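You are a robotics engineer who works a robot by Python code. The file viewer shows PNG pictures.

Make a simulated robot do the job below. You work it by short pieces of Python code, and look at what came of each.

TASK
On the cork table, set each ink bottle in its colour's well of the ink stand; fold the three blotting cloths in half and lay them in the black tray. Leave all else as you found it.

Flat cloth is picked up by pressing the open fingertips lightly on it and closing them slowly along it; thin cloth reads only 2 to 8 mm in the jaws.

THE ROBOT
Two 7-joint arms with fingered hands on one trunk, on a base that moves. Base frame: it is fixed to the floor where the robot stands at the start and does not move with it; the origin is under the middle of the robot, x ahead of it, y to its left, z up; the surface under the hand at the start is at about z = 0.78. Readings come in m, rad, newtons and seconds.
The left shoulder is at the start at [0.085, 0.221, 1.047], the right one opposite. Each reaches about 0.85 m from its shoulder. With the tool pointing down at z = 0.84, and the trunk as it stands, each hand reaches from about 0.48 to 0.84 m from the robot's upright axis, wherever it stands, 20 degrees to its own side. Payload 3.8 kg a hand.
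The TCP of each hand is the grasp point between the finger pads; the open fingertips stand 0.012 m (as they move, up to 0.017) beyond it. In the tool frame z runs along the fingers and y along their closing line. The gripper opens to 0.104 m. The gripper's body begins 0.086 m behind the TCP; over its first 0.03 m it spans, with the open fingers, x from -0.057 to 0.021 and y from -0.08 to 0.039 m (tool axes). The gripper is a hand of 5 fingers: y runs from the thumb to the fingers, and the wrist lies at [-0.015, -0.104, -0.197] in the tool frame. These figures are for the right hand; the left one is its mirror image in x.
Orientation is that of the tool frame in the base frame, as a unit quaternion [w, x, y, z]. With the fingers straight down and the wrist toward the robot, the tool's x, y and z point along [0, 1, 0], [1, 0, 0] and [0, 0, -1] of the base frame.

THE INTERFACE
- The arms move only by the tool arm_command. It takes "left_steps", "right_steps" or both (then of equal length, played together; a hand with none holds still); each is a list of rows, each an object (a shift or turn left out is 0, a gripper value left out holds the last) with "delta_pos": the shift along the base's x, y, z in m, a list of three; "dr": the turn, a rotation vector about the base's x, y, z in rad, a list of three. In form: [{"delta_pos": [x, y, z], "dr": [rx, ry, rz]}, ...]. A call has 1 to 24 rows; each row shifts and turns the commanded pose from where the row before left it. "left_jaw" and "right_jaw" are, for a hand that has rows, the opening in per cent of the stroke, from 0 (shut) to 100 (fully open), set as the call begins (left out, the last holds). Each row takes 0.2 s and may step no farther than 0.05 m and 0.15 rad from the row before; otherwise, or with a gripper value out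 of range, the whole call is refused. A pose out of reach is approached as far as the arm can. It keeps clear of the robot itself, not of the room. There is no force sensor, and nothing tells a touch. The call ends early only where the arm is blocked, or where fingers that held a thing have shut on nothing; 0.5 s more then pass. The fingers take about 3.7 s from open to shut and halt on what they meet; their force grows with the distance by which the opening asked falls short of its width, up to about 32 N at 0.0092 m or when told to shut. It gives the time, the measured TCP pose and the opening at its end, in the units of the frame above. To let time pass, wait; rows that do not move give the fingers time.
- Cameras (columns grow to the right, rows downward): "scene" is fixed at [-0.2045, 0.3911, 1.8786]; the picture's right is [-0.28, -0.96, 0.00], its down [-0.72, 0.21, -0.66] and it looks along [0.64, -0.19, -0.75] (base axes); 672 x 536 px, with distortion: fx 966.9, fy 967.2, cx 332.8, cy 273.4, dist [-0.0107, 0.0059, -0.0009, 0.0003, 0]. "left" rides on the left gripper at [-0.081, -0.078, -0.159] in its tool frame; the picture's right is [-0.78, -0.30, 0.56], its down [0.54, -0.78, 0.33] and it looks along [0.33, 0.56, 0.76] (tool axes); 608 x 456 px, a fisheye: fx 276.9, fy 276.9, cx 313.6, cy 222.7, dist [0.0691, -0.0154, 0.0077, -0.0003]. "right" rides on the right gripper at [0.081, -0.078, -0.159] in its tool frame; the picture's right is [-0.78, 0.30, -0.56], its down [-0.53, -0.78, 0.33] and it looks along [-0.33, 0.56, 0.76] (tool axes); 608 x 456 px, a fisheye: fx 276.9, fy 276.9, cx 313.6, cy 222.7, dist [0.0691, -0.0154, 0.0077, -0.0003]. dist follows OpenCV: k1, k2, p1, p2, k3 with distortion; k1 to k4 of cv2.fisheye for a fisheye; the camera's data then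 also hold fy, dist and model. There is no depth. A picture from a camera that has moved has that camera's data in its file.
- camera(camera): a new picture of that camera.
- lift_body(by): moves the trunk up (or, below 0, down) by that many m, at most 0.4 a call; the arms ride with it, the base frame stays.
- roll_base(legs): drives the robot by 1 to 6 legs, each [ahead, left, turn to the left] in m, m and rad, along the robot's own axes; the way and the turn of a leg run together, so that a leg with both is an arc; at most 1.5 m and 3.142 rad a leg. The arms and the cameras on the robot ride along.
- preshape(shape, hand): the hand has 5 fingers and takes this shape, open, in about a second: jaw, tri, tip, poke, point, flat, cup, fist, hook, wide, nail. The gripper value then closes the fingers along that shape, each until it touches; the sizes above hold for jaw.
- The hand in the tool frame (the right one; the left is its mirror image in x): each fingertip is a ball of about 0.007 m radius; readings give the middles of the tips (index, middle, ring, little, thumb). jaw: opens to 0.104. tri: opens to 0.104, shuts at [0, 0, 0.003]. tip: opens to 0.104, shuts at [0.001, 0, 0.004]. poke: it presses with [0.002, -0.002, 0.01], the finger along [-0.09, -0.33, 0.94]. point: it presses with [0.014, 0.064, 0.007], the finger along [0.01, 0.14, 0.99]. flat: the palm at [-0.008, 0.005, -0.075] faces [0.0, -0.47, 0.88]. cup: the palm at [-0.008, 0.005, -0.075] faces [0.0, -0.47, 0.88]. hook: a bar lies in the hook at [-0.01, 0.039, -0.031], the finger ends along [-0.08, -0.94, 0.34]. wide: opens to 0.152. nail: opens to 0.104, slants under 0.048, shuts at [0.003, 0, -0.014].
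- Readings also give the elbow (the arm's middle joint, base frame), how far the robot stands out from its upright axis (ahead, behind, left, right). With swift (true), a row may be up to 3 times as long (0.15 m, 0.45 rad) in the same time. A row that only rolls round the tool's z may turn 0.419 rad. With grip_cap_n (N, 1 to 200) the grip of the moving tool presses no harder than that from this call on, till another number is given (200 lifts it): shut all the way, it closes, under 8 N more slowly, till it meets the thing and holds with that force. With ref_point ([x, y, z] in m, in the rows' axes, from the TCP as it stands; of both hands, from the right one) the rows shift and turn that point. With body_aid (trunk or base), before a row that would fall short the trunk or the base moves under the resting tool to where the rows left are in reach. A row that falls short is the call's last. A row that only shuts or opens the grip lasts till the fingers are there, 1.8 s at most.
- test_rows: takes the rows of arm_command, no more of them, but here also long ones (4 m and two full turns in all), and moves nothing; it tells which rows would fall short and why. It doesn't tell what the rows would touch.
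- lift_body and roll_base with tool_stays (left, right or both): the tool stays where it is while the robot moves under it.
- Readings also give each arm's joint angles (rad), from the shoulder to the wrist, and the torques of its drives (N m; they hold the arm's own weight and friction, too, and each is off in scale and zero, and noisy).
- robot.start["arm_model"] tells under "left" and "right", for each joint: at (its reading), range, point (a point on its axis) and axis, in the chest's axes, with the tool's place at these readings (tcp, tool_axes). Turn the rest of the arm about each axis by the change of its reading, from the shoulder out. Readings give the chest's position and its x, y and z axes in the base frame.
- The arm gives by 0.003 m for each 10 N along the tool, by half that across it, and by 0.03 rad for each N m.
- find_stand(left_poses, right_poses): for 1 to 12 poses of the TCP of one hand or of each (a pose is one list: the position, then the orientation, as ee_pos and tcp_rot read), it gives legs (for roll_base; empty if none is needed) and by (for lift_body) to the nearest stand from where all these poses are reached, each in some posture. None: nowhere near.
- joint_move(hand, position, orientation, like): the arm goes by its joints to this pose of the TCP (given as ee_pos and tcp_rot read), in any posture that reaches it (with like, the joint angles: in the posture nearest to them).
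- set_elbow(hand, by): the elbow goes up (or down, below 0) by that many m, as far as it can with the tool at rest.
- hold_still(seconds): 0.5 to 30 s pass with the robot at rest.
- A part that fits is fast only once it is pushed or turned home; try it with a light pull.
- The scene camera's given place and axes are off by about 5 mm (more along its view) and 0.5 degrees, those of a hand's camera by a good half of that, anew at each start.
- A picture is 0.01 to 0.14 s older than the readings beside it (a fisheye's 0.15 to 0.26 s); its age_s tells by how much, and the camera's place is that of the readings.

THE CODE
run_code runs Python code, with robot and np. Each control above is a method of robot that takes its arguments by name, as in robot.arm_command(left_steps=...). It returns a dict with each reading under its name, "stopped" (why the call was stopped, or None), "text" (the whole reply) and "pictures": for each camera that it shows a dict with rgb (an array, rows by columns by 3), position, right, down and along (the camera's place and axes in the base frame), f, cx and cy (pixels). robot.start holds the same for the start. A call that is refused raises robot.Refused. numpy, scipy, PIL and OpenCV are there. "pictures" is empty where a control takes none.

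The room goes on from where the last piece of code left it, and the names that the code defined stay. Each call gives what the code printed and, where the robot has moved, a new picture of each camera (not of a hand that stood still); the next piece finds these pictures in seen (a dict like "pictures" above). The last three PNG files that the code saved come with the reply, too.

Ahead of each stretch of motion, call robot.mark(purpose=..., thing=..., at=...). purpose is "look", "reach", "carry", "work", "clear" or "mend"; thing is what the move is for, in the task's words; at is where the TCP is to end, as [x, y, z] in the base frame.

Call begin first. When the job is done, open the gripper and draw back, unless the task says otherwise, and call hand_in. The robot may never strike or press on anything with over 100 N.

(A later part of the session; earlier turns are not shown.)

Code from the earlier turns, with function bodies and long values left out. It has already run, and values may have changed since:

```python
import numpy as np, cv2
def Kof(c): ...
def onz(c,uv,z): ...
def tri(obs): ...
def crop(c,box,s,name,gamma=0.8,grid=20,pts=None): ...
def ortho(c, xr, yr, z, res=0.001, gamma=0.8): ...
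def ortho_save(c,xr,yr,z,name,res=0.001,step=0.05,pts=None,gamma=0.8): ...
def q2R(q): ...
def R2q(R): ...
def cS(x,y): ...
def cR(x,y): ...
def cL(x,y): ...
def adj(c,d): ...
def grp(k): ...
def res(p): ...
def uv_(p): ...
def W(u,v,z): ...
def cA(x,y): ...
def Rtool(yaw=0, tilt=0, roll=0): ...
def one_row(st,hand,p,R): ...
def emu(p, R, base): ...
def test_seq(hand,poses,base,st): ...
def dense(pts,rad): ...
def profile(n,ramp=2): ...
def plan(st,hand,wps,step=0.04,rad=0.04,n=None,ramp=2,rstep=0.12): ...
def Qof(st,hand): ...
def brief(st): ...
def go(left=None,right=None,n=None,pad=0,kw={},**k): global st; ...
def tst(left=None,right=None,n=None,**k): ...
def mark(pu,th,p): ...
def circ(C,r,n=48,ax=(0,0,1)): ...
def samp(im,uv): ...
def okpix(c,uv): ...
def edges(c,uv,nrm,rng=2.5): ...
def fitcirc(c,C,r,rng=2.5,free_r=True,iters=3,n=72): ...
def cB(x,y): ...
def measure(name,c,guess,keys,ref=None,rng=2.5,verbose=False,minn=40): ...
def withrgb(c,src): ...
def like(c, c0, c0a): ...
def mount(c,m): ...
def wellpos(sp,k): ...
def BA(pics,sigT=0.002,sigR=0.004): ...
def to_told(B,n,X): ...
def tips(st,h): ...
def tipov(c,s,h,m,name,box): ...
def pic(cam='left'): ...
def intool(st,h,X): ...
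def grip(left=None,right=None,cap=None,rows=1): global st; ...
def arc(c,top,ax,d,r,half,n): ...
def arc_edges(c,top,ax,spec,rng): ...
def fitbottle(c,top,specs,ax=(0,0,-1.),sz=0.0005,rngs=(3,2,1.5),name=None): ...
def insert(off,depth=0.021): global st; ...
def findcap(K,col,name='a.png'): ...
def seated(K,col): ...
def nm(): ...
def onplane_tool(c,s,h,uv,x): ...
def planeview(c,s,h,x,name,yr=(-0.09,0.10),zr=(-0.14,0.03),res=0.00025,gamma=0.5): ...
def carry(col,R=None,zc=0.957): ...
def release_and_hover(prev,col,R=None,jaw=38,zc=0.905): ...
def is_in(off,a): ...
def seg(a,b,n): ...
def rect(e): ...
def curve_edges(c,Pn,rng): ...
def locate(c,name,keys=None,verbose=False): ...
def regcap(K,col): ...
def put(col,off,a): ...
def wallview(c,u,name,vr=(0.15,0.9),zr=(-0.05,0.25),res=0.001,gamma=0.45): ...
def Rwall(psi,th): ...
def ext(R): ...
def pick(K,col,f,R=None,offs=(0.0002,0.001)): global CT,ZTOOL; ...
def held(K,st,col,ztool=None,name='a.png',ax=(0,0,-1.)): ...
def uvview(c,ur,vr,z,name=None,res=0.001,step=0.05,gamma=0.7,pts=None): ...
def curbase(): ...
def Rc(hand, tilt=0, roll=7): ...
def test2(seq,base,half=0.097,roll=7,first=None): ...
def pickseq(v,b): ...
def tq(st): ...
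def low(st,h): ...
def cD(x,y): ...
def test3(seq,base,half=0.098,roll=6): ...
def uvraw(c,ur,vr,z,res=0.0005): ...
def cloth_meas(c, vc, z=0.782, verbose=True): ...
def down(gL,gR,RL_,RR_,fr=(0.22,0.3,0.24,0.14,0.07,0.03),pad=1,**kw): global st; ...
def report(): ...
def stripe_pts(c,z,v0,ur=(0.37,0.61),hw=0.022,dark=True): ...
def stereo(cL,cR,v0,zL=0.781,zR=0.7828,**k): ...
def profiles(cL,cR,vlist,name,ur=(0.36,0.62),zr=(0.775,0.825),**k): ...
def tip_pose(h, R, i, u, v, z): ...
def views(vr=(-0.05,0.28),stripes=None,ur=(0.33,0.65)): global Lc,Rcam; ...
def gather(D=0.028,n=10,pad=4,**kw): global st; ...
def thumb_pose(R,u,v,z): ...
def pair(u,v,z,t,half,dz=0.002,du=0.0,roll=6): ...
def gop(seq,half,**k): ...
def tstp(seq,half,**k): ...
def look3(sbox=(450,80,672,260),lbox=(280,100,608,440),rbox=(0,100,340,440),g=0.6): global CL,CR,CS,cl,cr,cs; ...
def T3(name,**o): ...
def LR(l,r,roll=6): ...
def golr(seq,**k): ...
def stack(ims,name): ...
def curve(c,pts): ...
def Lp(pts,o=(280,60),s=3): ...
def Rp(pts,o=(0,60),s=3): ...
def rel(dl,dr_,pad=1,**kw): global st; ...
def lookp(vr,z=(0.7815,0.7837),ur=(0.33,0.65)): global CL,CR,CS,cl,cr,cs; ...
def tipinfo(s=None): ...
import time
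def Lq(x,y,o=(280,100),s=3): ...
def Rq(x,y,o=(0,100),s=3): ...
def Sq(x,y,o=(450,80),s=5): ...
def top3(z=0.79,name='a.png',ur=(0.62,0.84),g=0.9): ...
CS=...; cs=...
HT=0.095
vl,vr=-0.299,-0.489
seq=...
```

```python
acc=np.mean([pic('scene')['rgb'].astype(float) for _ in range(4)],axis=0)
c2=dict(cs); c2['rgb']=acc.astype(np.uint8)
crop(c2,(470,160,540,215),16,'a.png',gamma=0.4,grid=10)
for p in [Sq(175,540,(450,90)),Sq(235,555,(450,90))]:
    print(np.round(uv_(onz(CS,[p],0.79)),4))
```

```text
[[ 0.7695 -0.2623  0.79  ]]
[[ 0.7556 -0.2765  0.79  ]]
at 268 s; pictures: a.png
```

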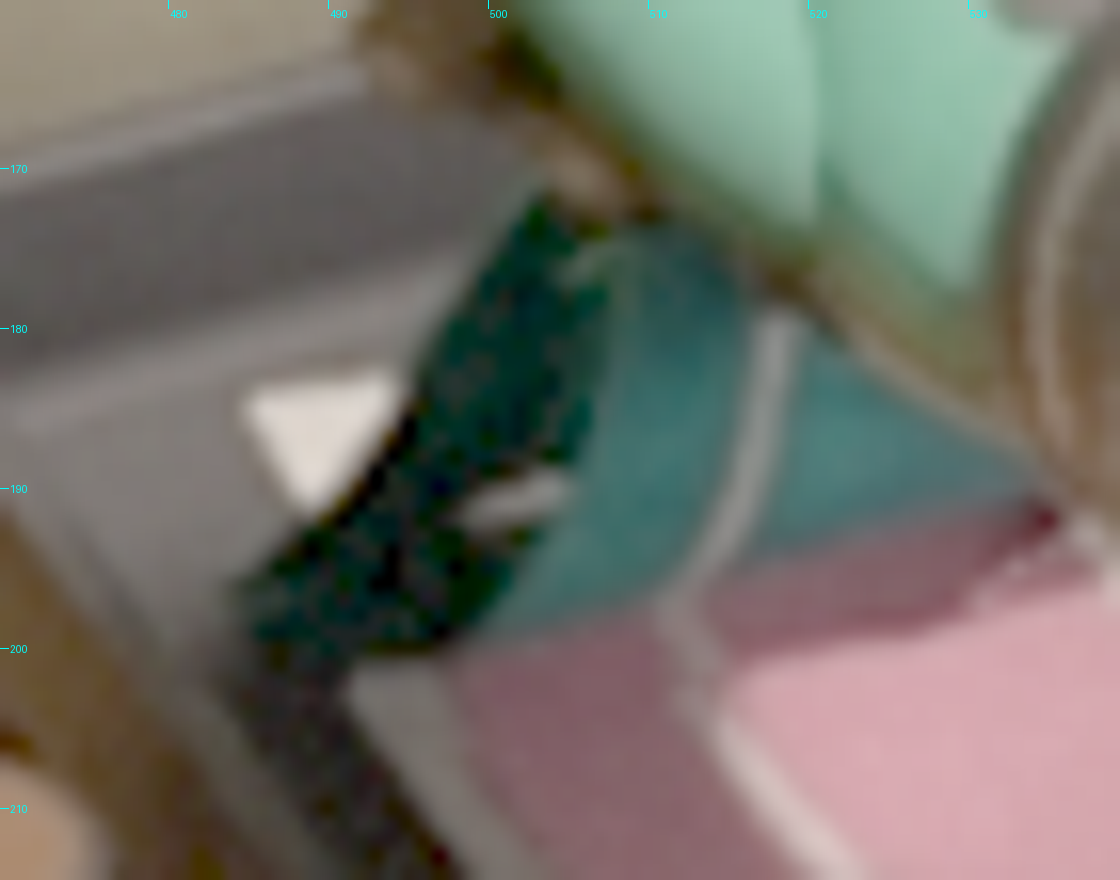

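```python
golr([((0.720,vl,0.842,23),(0.713,vr,0.853,23)),((0.700,vl,0.834,18),(0.692,vr,0.842,18))],step=0.009,pad=2)
report()
look3(sbox=(450,100,672,280),lbox=(280,60,608,400),rbox=(0,60,340,400),g=0.5)
```

```text
t 270.8 stopped None
left xyz [ 0.7322 -0.2066  0.8335] uvz [ 0.6998 -0.2984  0.8335] w 0.0092 zaxis [ 0.3167 -0.0659 -0.9462] j [1.457, 0.23, -1.18, 1.239, 0.379, -1.07, 1.079]
right xyz [ 0.7482 -0.3966  0.8423] uvz [ 0.6914 -0.4889  0.8423] w 0.0059 zaxis [ 0.2929  0.146  -0.9449] j [1.236, 0.705, -0.855, 1.501, 0.625, -0.949, 0.686]
left tq [16.78, -1.72, 6.62, 3.24, -0.6, 0.47, -0.04] tip bottoms [0.8262 0.8813 0.8847 0.8876 0.8225] [[-0.0016, 0.0069, 0.0027], [0.0084, -0.0015, -0.0593], [0.0252, -0.004, -0.0655], [0.0368, -0.0051, -0.0702], [-0.0002, -0.0089, 0.0014]]
right tq [16.84, 0.36, 6.95, 3.75, -0.56, 0.92, -0.11] tip bottoms [0.8346 0.8894 0.8941 0.8979 0.8326] [[0.0007, 0.0096, 0.004], [-0.0084, -0.002, -0.0588], [-0.0243, -0.0044, -0.0663], [-0.0361, -0.0043, -0.0715], [0.0012, -0.006, 0.001]]
at 271 s; pictures: scene, right, left, a.png, b.png, c.png
```

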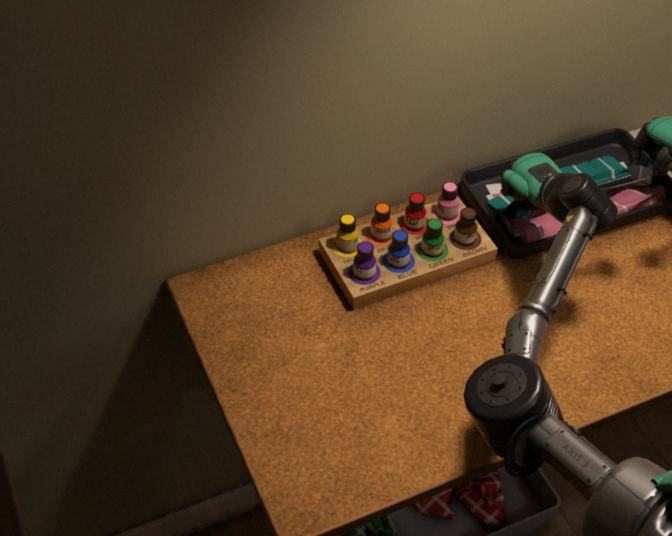

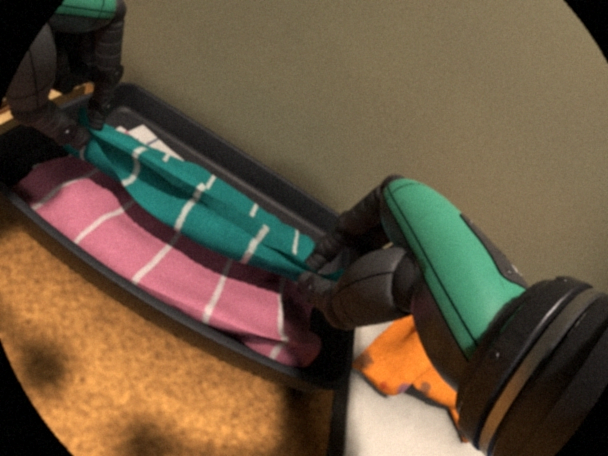

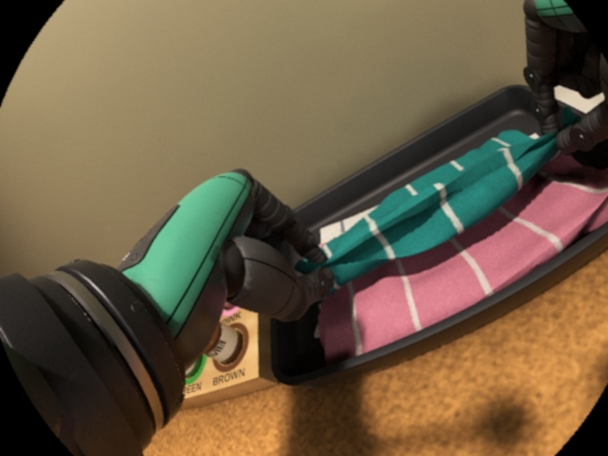

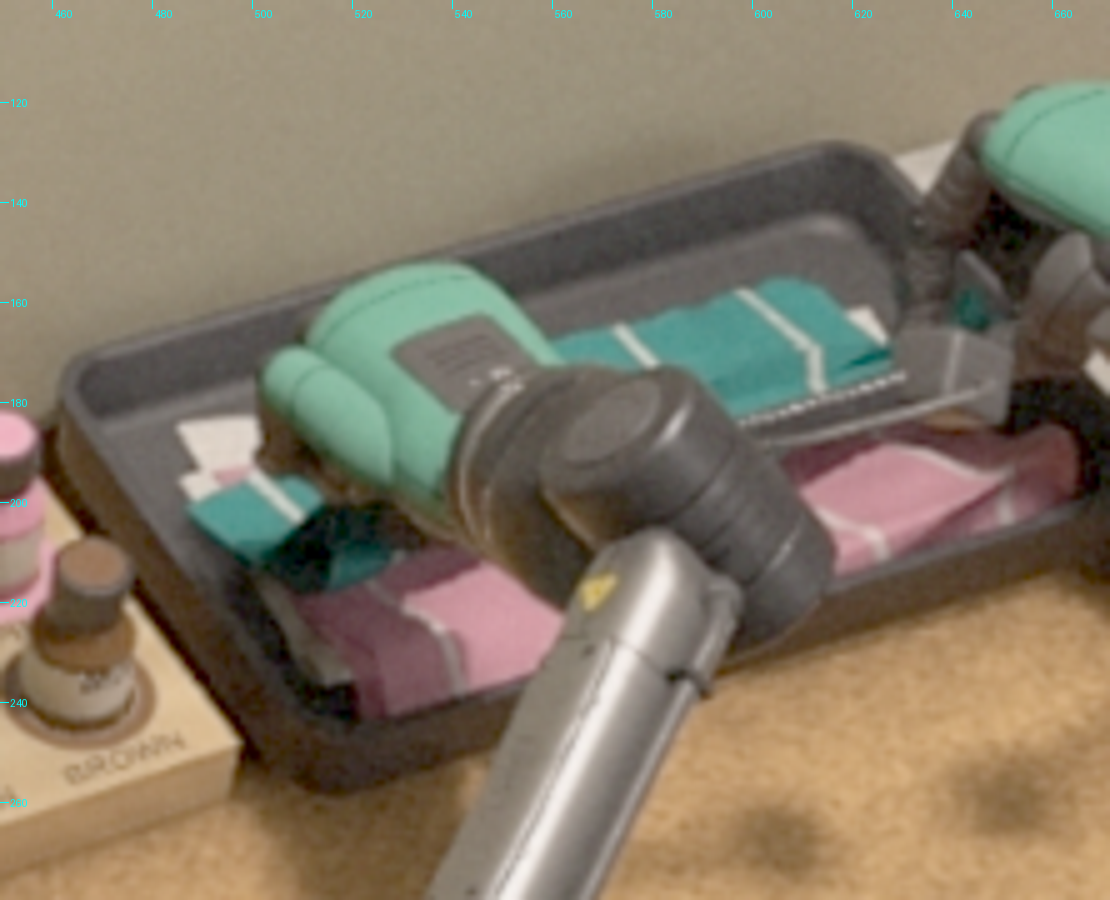

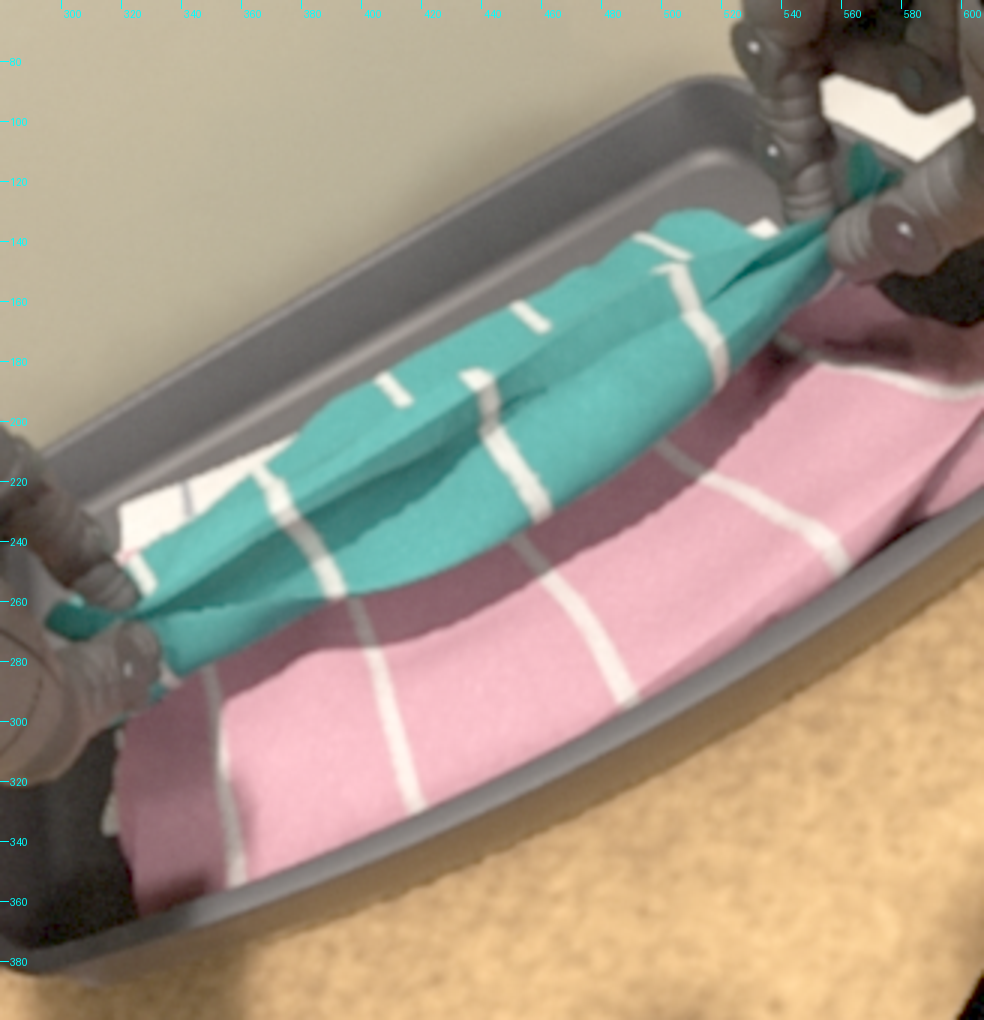

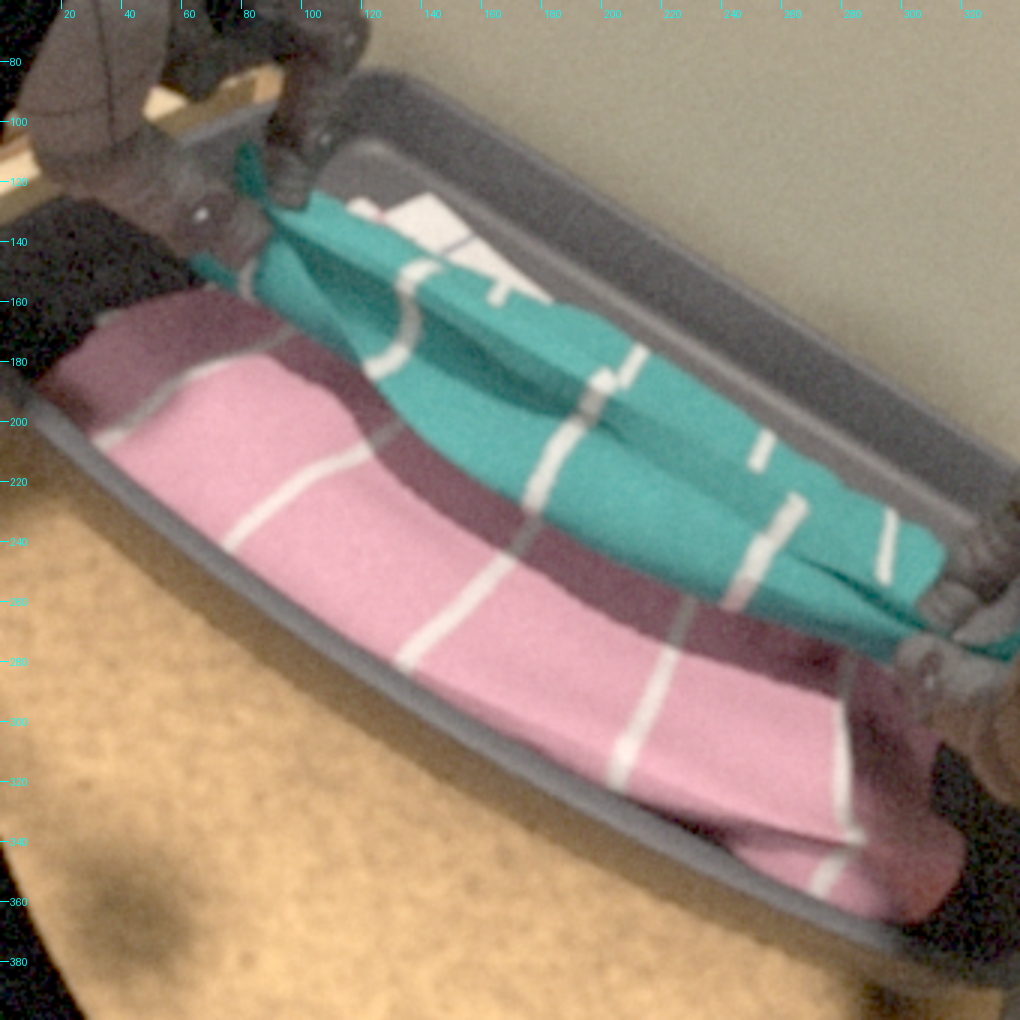

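```python
mark('clear','teal blotting cloth',W(0.68,vl,0.85))
ps=[LR((0.694,vl,0.841,13),(0.687,vr,0.849,13))]
go(left=[ps[0][0]],right=[ps[0][1]],n=5,pad=2,kw=dict(left_jaw=34,right_jaw=34,grip_cap_n=200))
report(); time.sleep(0.5); look3(sbox=(450,100,672,280),lbox=(280,60,608,400),rbox=(0,60,340,400),g=0.5)
```

```text
t 272.4 stopped None
left xyz [ 0.7271 -0.2082  0.8411] uvz [ 0.6945 -0.2994  0.8411] w 0.0363 zaxis [ 0.2391 -0.0746 -0.9681] j [1.508, 0.213, -1.178, 1.201, 0.499, -1.124, 1.019]
right xyz [ 0.744  -0.3977  0.8487] uvz [ 0.6871 -0.4895  0.8487] w 0.0363 zaxis [ 0.2086  0.1344 -0.9687] j [1.29, 0.682, -0.853, 1.459, 0.714, -1.047, 0.63]
left tq [16.91, -1.76, 6.66, 3.33, -0.58, 0.49, -0.03] tip bottoms [0.8363 0.878  0.8832 0.8885 0.8252] [[0.0003, 0.0246, 0.0035], [0.0088, -0.0038, -0.0472], [0.0253, -0.0067, -0.055], [0.0366, -0.0079, -0.0619], [0.0001, -0.0268, 0.0029]]
right tq [16.39, 0.15, 6.37, 3.85, -0.33, 1.05, -0.18] tip bottoms [0.8426 0.8852 0.8907 0.8962 0.833 ] [[0.0009, 0.0248, 0.0049], [-0.0088, -0.0045, -0.0469], [-0.025, -0.0068, -0.0548], [-0.0372, -0.0083, -0.0622], [0.0001, -0.0265, 0.0028]]
at 272 s; pictures: scene, right, left, a.png, b.png, c.png
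```

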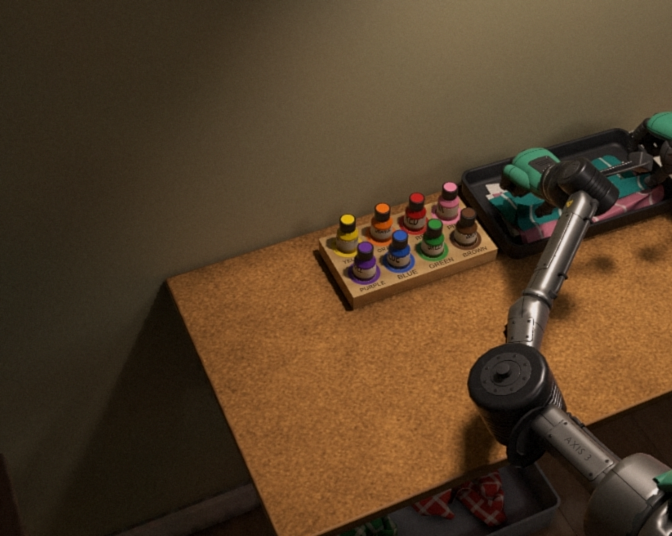

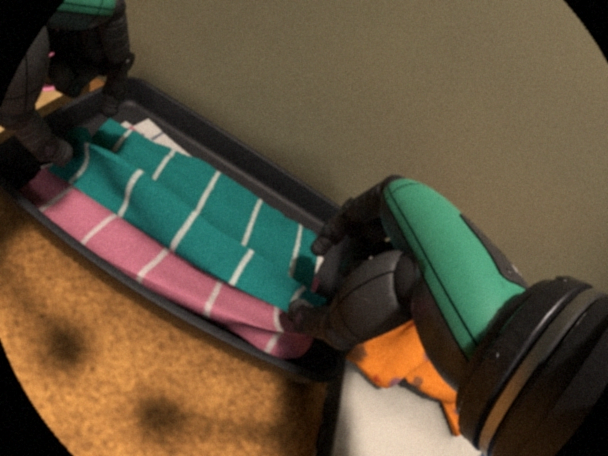

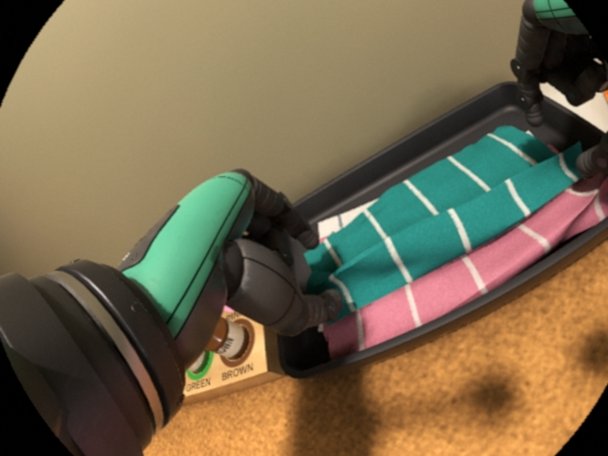

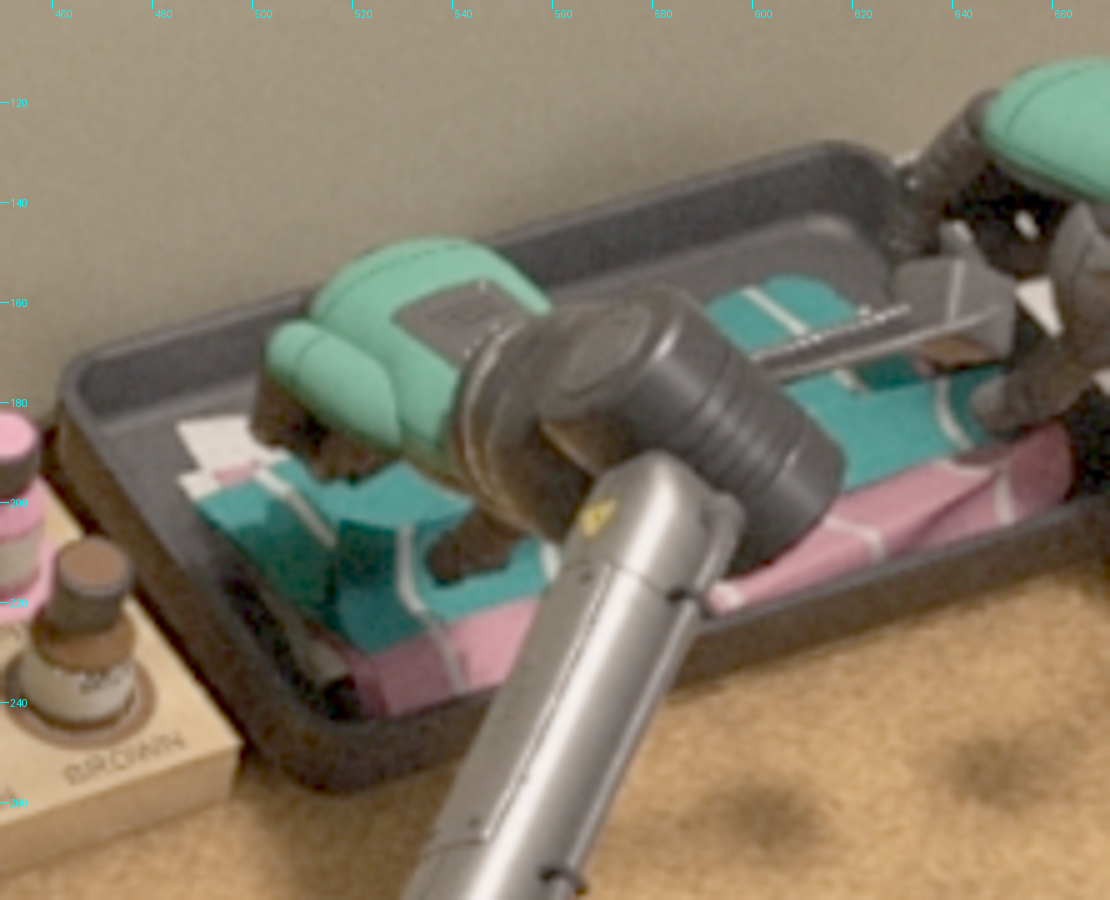

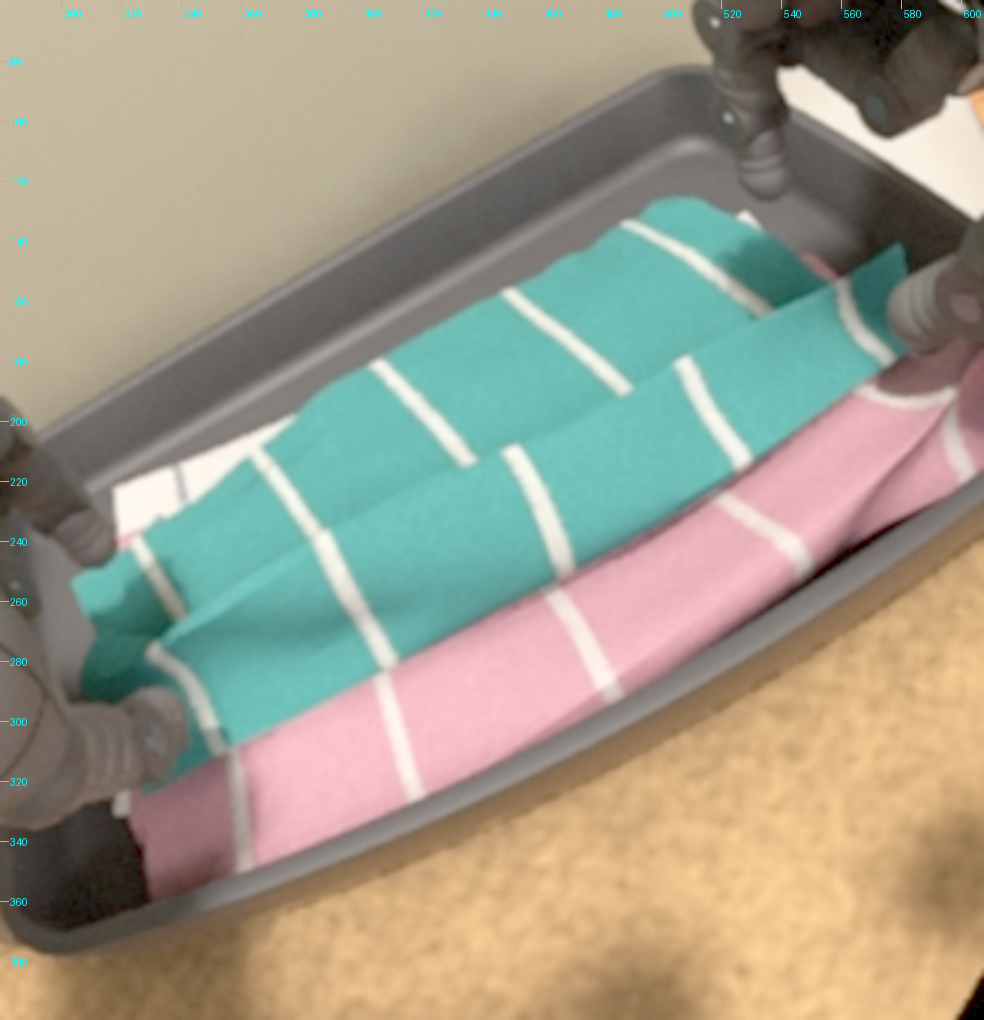

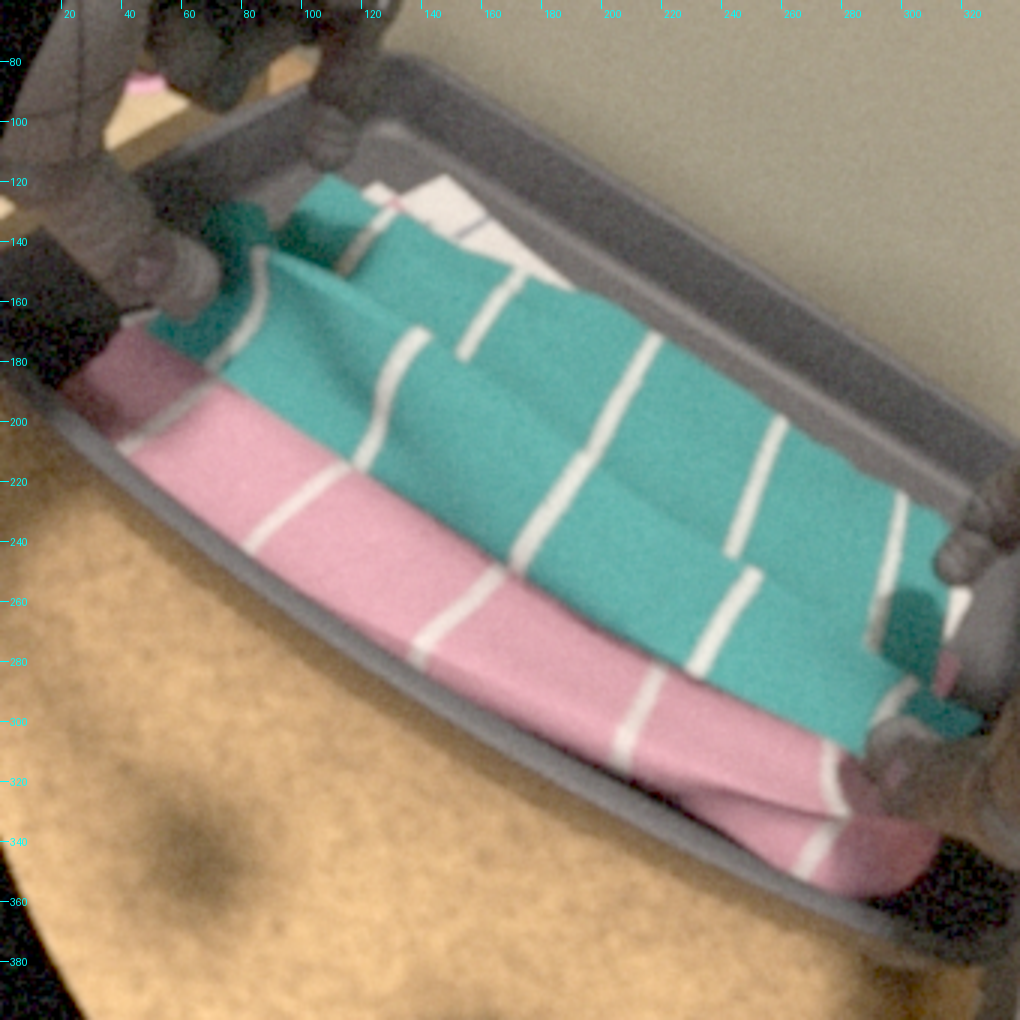

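```python
o=(280,60); o2=(0,60)
for nm_,l,r in [('s1 end',(136,538),(400,205)),('s2 end',(255,452),(522,272)),('s3 end',(378,362),(657,336)),('s4 end',(507,290),(782,418)),('s5 end',(626,221),(902,494)),
  ('s1 crest',(153,650),(260,252)),('s2 crest',(322,533),(420,333)),('s3 crest',(512,448),(585,455)),('s4 crest',(683,358),(755,570)),('s5 crest',(840,282),(913,680)),
  ('s1 near',(220,752),(212,367)),('s2 near',(392,665),(360,470)),('s3 near',(567,575),(517,572)),('s4 near',(745,465),(697,675)),
  ('pink s4 crest',(805,565),(620,762)),('pink s5 crest',(952,395),(848,815))]:
    T3(nm_,l=Lq(*l,o),r=Rq(*r,o2))
top3(0.80,g=0.6)
```

```text
s1 end [[ 0.7574 -0.2976  0.8047]] [0.0054 0.0054]
s2 end [[ 0.764  -0.343   0.8027]] [0.0041 0.0041]
s3 end [[ 0.7688 -0.3905  0.8045]] [0.0041 0.0041]
s4 end [[ 0.7691 -0.438   0.8019]] [0.0038 0.0038]
s5 end [[ 0.7681 -0.4847  0.8015]] [0.0036 0.0036]
s1 crest [[ 0.6906 -0.3051  0.8359]] [0.0038 0.0038]
s2 crest [[ 0.6938 -0.3526  0.8392]] [0.0034 0.0034]
s3 crest [[ 0.6933 -0.3995  0.8325]] [0.0037 0.0037]
s4 crest [[ 0.6936 -0.4475  0.8268]] [0.0034 0.0034]
s5 crest [[ 0.6895 -0.4961  0.8231]] [0.0033 0.0033]
s1 near [[ 0.6703 -0.3066  0.8143]] [0.0039 0.0039]
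s2 near [[ 0.6739 -0.3515  0.8071]] [0.0035 0.0035]
s3 near [[ 0.6727 -0.3978  0.8064]] [0.0037 0.0037]
s4 near [[ 0.6701 -0.4473  0.8102]] [0.0033 0.0033]
pink s4 crest [[ 0.6395 -0.439   0.8167]] [0.0031 0.0031]
pink s5 crest [[ 0.6467 -0.4876  0.8272]] [0.0031 0.0031]
at 272 s; pictures: a.png
```

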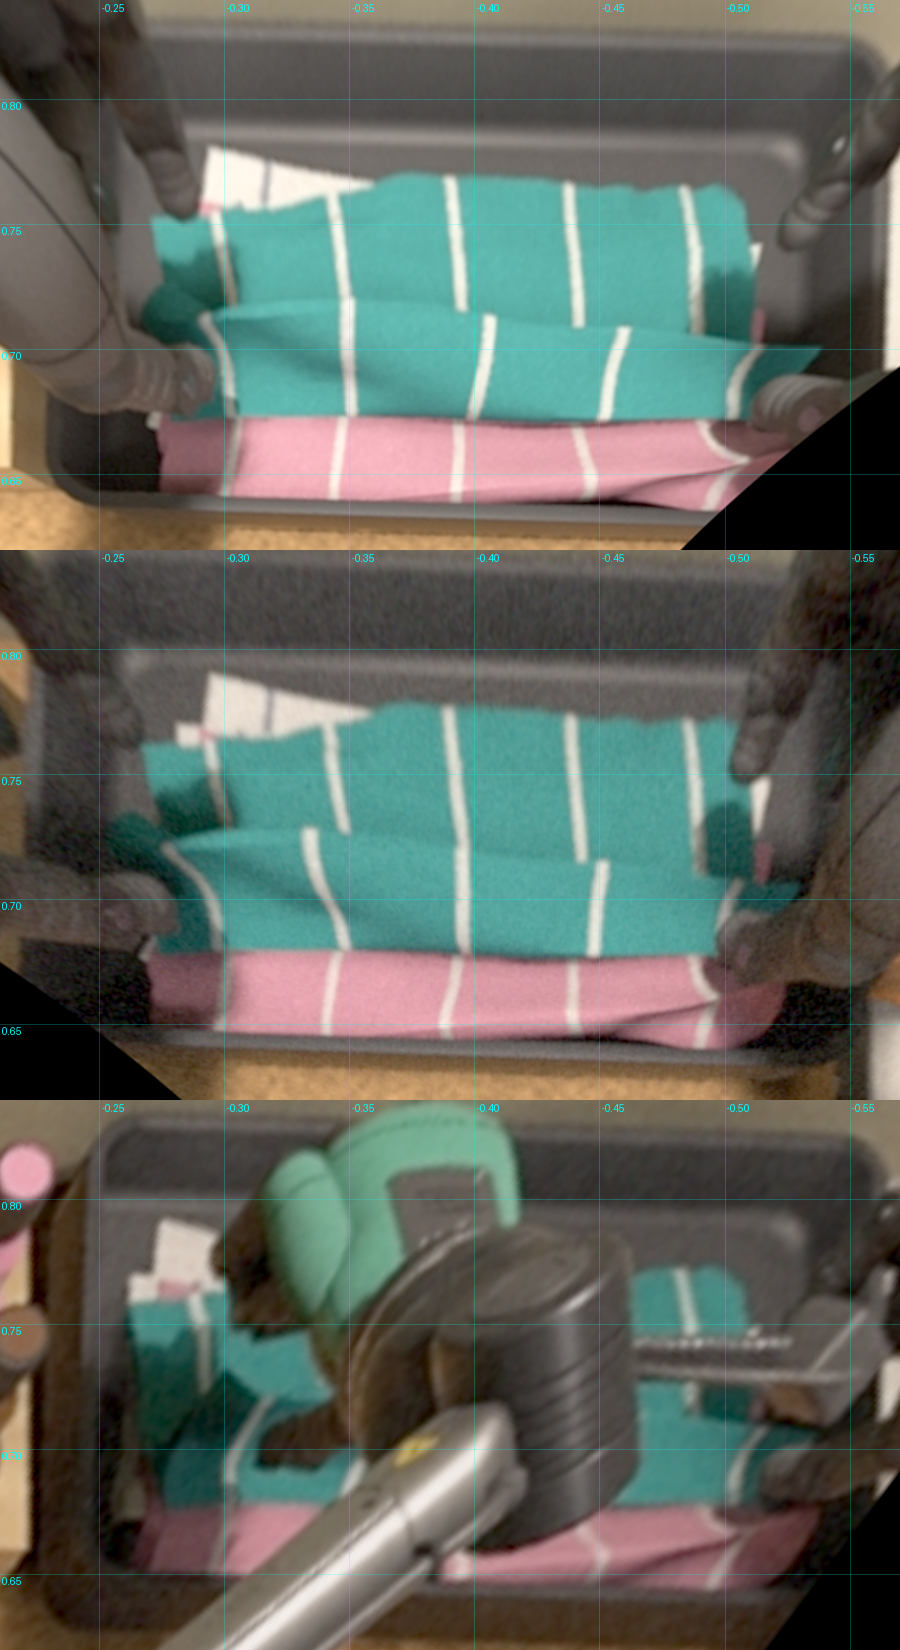

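```python
seq=[((0.70,-0.30,0.862,12),(0.693,-0.488,0.862,11)),
     ((0.727,-0.301,0.856,9),(0.722,-0.484,0.853,7)),
     ((0.731,-0.301,0.83,8),(0.726,-0.481,0.832,5)),
     ((0.728,-0.301,0.812,8),(0.723,-0.481,0.818,5))]
ps=[LR(l,r) for l,r in seq]
ps2=[LR((0.745,-0.301,0.795,8),(0.755,-0.481,0.80,5))]
if tst(left=[p[0] for p in ps+ps2],right=[p[1] for p in ps+ps2],step=0.02):
    mark('reach','teal blotting cloth',W(0.728,-0.301,0.80))
    golr(seq[:1],n=2)
    golr(seq[1:],step=0.011,pad=0,kw=dict(left_jaw=3,right_jaw=3))
    report()
    golr([((0.728,-0.301,0.799,8),(0.723,-0.481,0.8055,5))],n=4,pad=2)
    report()
    look3(sbox=(450,100,672,280),lbox=(280,60,608,420),rbox=(0,60,340,420),g=0.5)
```

```text
8 rows: every row is in reach
t 275.4 stopped None
left xyz [ 0.7606 -0.2045  0.8121] uvz [ 0.7282 -0.3     0.8121] w 0.0052 zaxis [ 0.1514 -0.0816 -0.9851] j [1.543, 0.045, -1.134, 0.819, 0.593, -1.009, 0.833]
right xyz [ 0.7782 -0.3848  0.8181] uvz [ 0.7227 -0.4811  0.8181] w 0.0033 zaxis [ 0.072   0.1121 -0.9911] j [1.403, 0.478, -0.878, 1.079, 0.785, -1.068, 0.464]
left tq [17.46, -1.04, 4.84, 4.11, -0.45, 0.51, 0.01] tip bottoms [0.8022 0.8502 0.8558 0.8609 0.8001] [[-0.0008, 0.0075, 0.0041], [0.0088, -0.0038, -0.0472], [0.0253, -0.0067, -0.055], [0.0365, -0.0074, -0.0614], [0.0002, -0.0097, 0.0037]]
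right tq [18.55, -0.16, 5.63, 4.51, -0.18, 0.94, -0.15] tip bottoms [0.8077 0.8563 0.8632 0.8688 0.8069] [[0.0006, 0.0082, 0.0042], [-0.0088, -0.0045, -0.0469], [-0.0255, -0.0073, -0.0558], [-0.0351, -0.0087, -0.0626], [0.0006, -0.0096, 0.0035]]
t 277.1 stopped None
left xyz [ 0.7603 -0.2059  0.7995] uvz [ 0.7278 -0.3013  0.7995] w 0.0052 zaxis [ 0.1468 -0.0896 -0.9851] j [1.525, 0.035, -1.136, 0.798, 0.581, -0.988, 0.848]
right xyz [ 0.7785 -0.3851  0.8066] uvz [ 0.7229 -0.4814  0.8066] w 0.0059 zaxis [ 0.072   0.1121 -0.9911] j [1.386, 0.475, -0.88, 1.07, 0.778, -1.045, 0.463]
left tq [17.61, -1.83, 4.72, 4.18, -0.46, 0.53, -0.01] tip bottoms [0.7896 0.8375 0.8431 0.8481 0.7875] [[-0.0008, 0.0075, 0.0041], [0.0088, -0.0038, -0.0472], [0.0253, -0.0067, -0.055], [0.0365, -0.0074, -0.0614], [0.0002, -0.0097, 0.0037]]
right tq [18.3, 0.2, 4.87, 4.68, -0.2, 0.96, -0.08] tip bottoms [0.7964 0.8448 0.8506 0.8553 0.7971] [[0.0007, 0.0097, 0.0041], [-0.0088, -0.0045, -0.0469], [-0.0246, -0.0066, -0.0546], [-0.0362, -0.0093, -0.0607], [0.0001, -0.0087, 0.0018]]
at 278 s; pictures: scene, right, left, a.png, b.png, c.png
```

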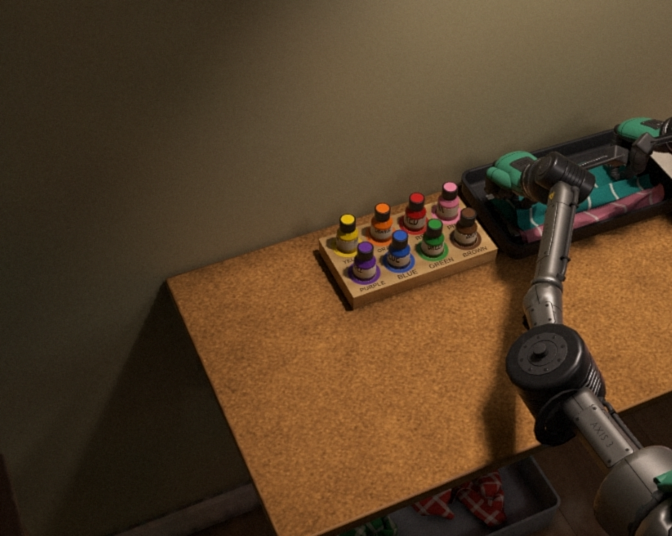

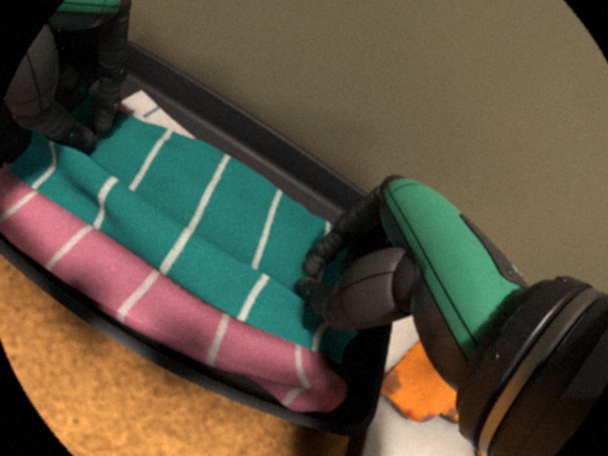

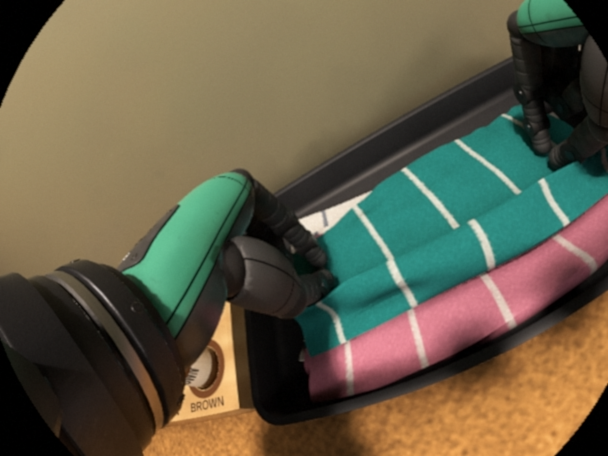

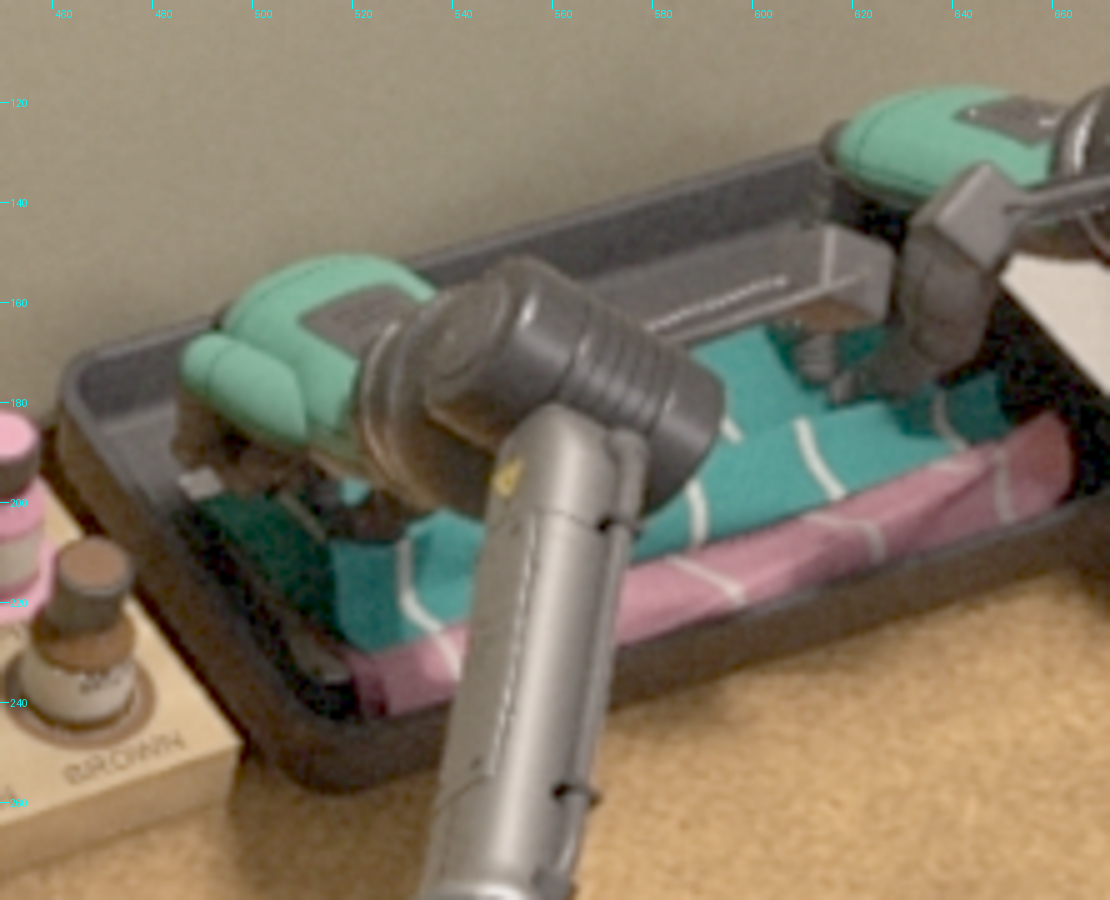

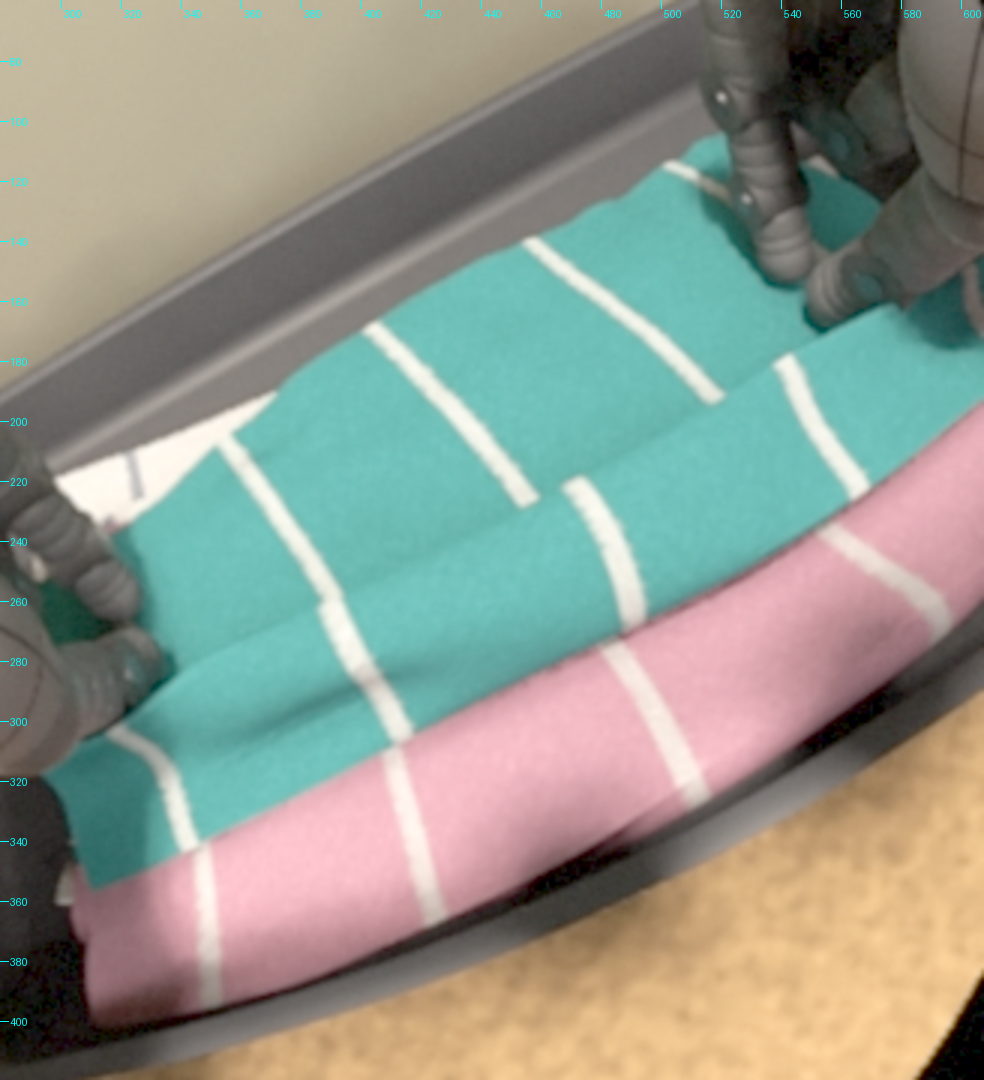

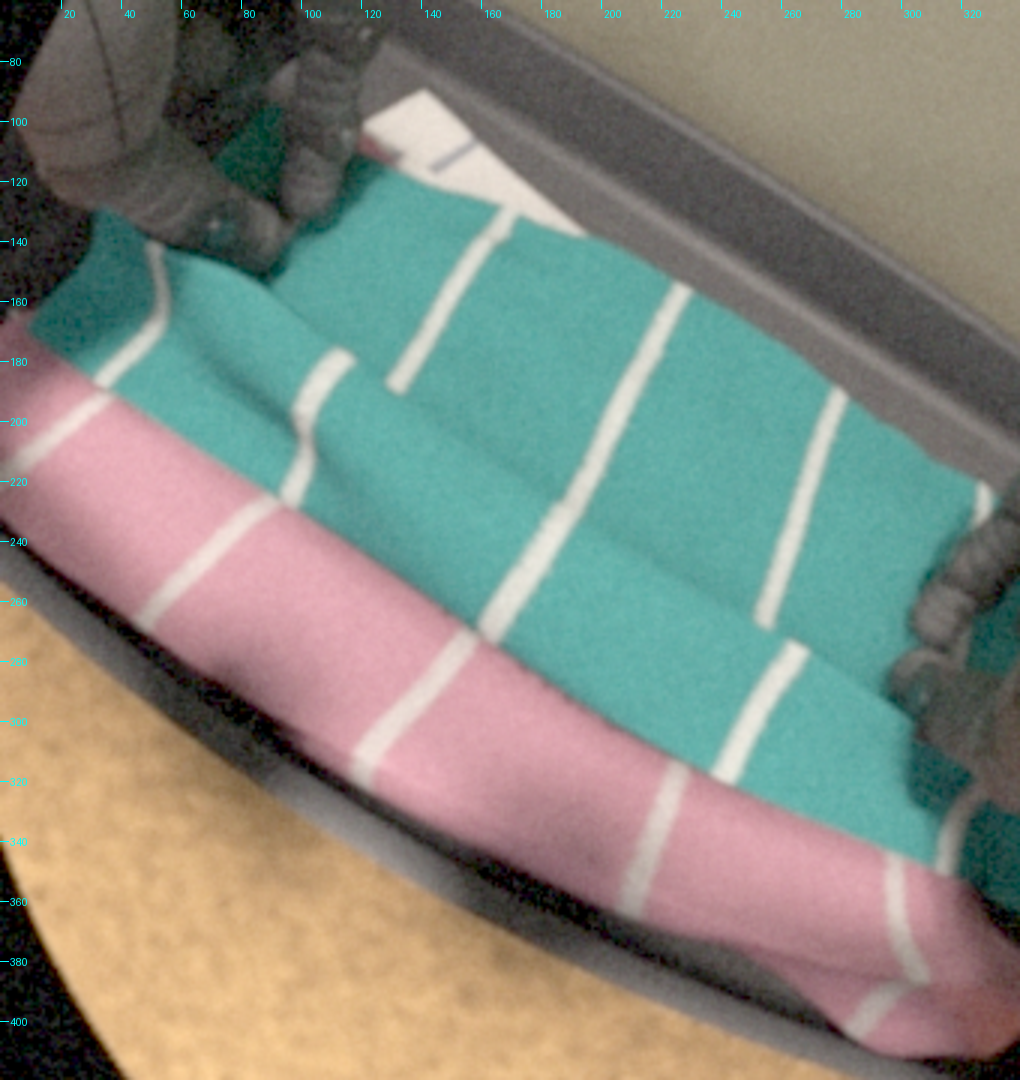

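```python
mark('work','the three blotting cloths',W(0.74,-0.301,0.796))
rel([(0,0,-0.003),(0,0,-0.002)],[(0,0,-0.002),(0,0,-0.001)],pad=1)
report()
fr=np.array([0.06,0.12,0.16,0.16,0.16,0.16,0.12,0.06])
rel([(0.012*f,0,0) for f in fr],[(0.027*f,0,0) for f in fr],pad=2)
report()
look3(sbox=(450,100,672,280),lbox=(280,60,608,420),rbox=(0,60,340,420),g=0.5)
```

```text
t 278.6 stopped None
left xyz [ 0.7594 -0.2058  0.7969] uvz [ 0.7269 -0.3011  0.7969] w 0.0026 zaxis [ 0.1496 -0.0894 -0.9847] j [1.52, 0.035, -1.136, 0.798, 0.576, -0.984, 0.85]
right xyz [ 0.7777 -0.3853  0.8044] uvz [ 0.7221 -0.4815  0.8044] w 0.0044 zaxis [ 0.0733  0.1136 -0.9908] j [1.395, 0.485, -0.911, 1.07, 0.798, -1.03, 0.475]
left tq [15.2, -1.31, 3.58, 3.14, -0.23, 0.32, -0.03] tip bottoms [0.787  0.8349 0.8404 0.8454 0.786 ] [[-0.0008, 0.0075, 0.0041], [0.0088, -0.0038, -0.0472], [0.0253, -0.0067, -0.055], [0.0365, -0.0074, -0.0614], [0.0005, -0.0087, 0.0027]]
right tq [16.77, -1.43, 4.5, 3.45, -0.11, 0.35, -0.19] tip bottoms [0.7943 0.8439 0.849  0.8546 0.7935] [[0.0012, 0.0083, 0.004], [-0.0087, -0.0042, -0.0482], [-0.0255, -0.0074, -0.0554], [-0.0361, -0.0085, -0.0622], [0.0011, -0.0076, 0.0034]]
t 281.2 stopped None
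left xyz [ 0.7708 -0.2052  0.7957] uvz [ 0.7383 -0.302   0.7957] w 0.0052 zaxis [ 0.1468 -0.0896 -0.9851] j [1.548, -0.026, -1.122, 0.66, 0.6, -0.932, 0.792]
right xyz [ 0.8037 -0.3818  0.8053] uvz [ 0.7483 -0.4813  0.8053] w 0.0037 zaxis [ 0.072   0.1121 -0.9911] j [1.468, 0.375, -0.906, 0.838, 0.82, -0.976, 0.368]
left tq [16.35, -1.07, 3.33, 2.89, -0.53, 0.41, -0.04] tip bottoms [0.7858 0.8337 0.8393 0.8443 0.7855] [[-0.0008, 0.0075, 0.0041], [0.0088, -0.0038, -0.0472], [0.0253, -0.0067, -0.055], [0.0365, -0.0074, -0.0614], [-0.0009, -0.0089, 0.0021]]
right tq [17.83, -0.79, 3.41, 3.67, -0.21, 0.89, -0.2] tip bottoms [0.7956 0.8439 0.8497 0.8555 0.7942] [[0.0013, 0.0088, 0.0036], [-0.0085, -0.004, -0.0472], [-0.0248, -0.007, -0.055], [-0.0361, -0.0085, -0.0622], [-0.0001, -0.0076, 0.0035]]
at 281 s; pictures: scene, right, left, a.png, b.png, c.png
```

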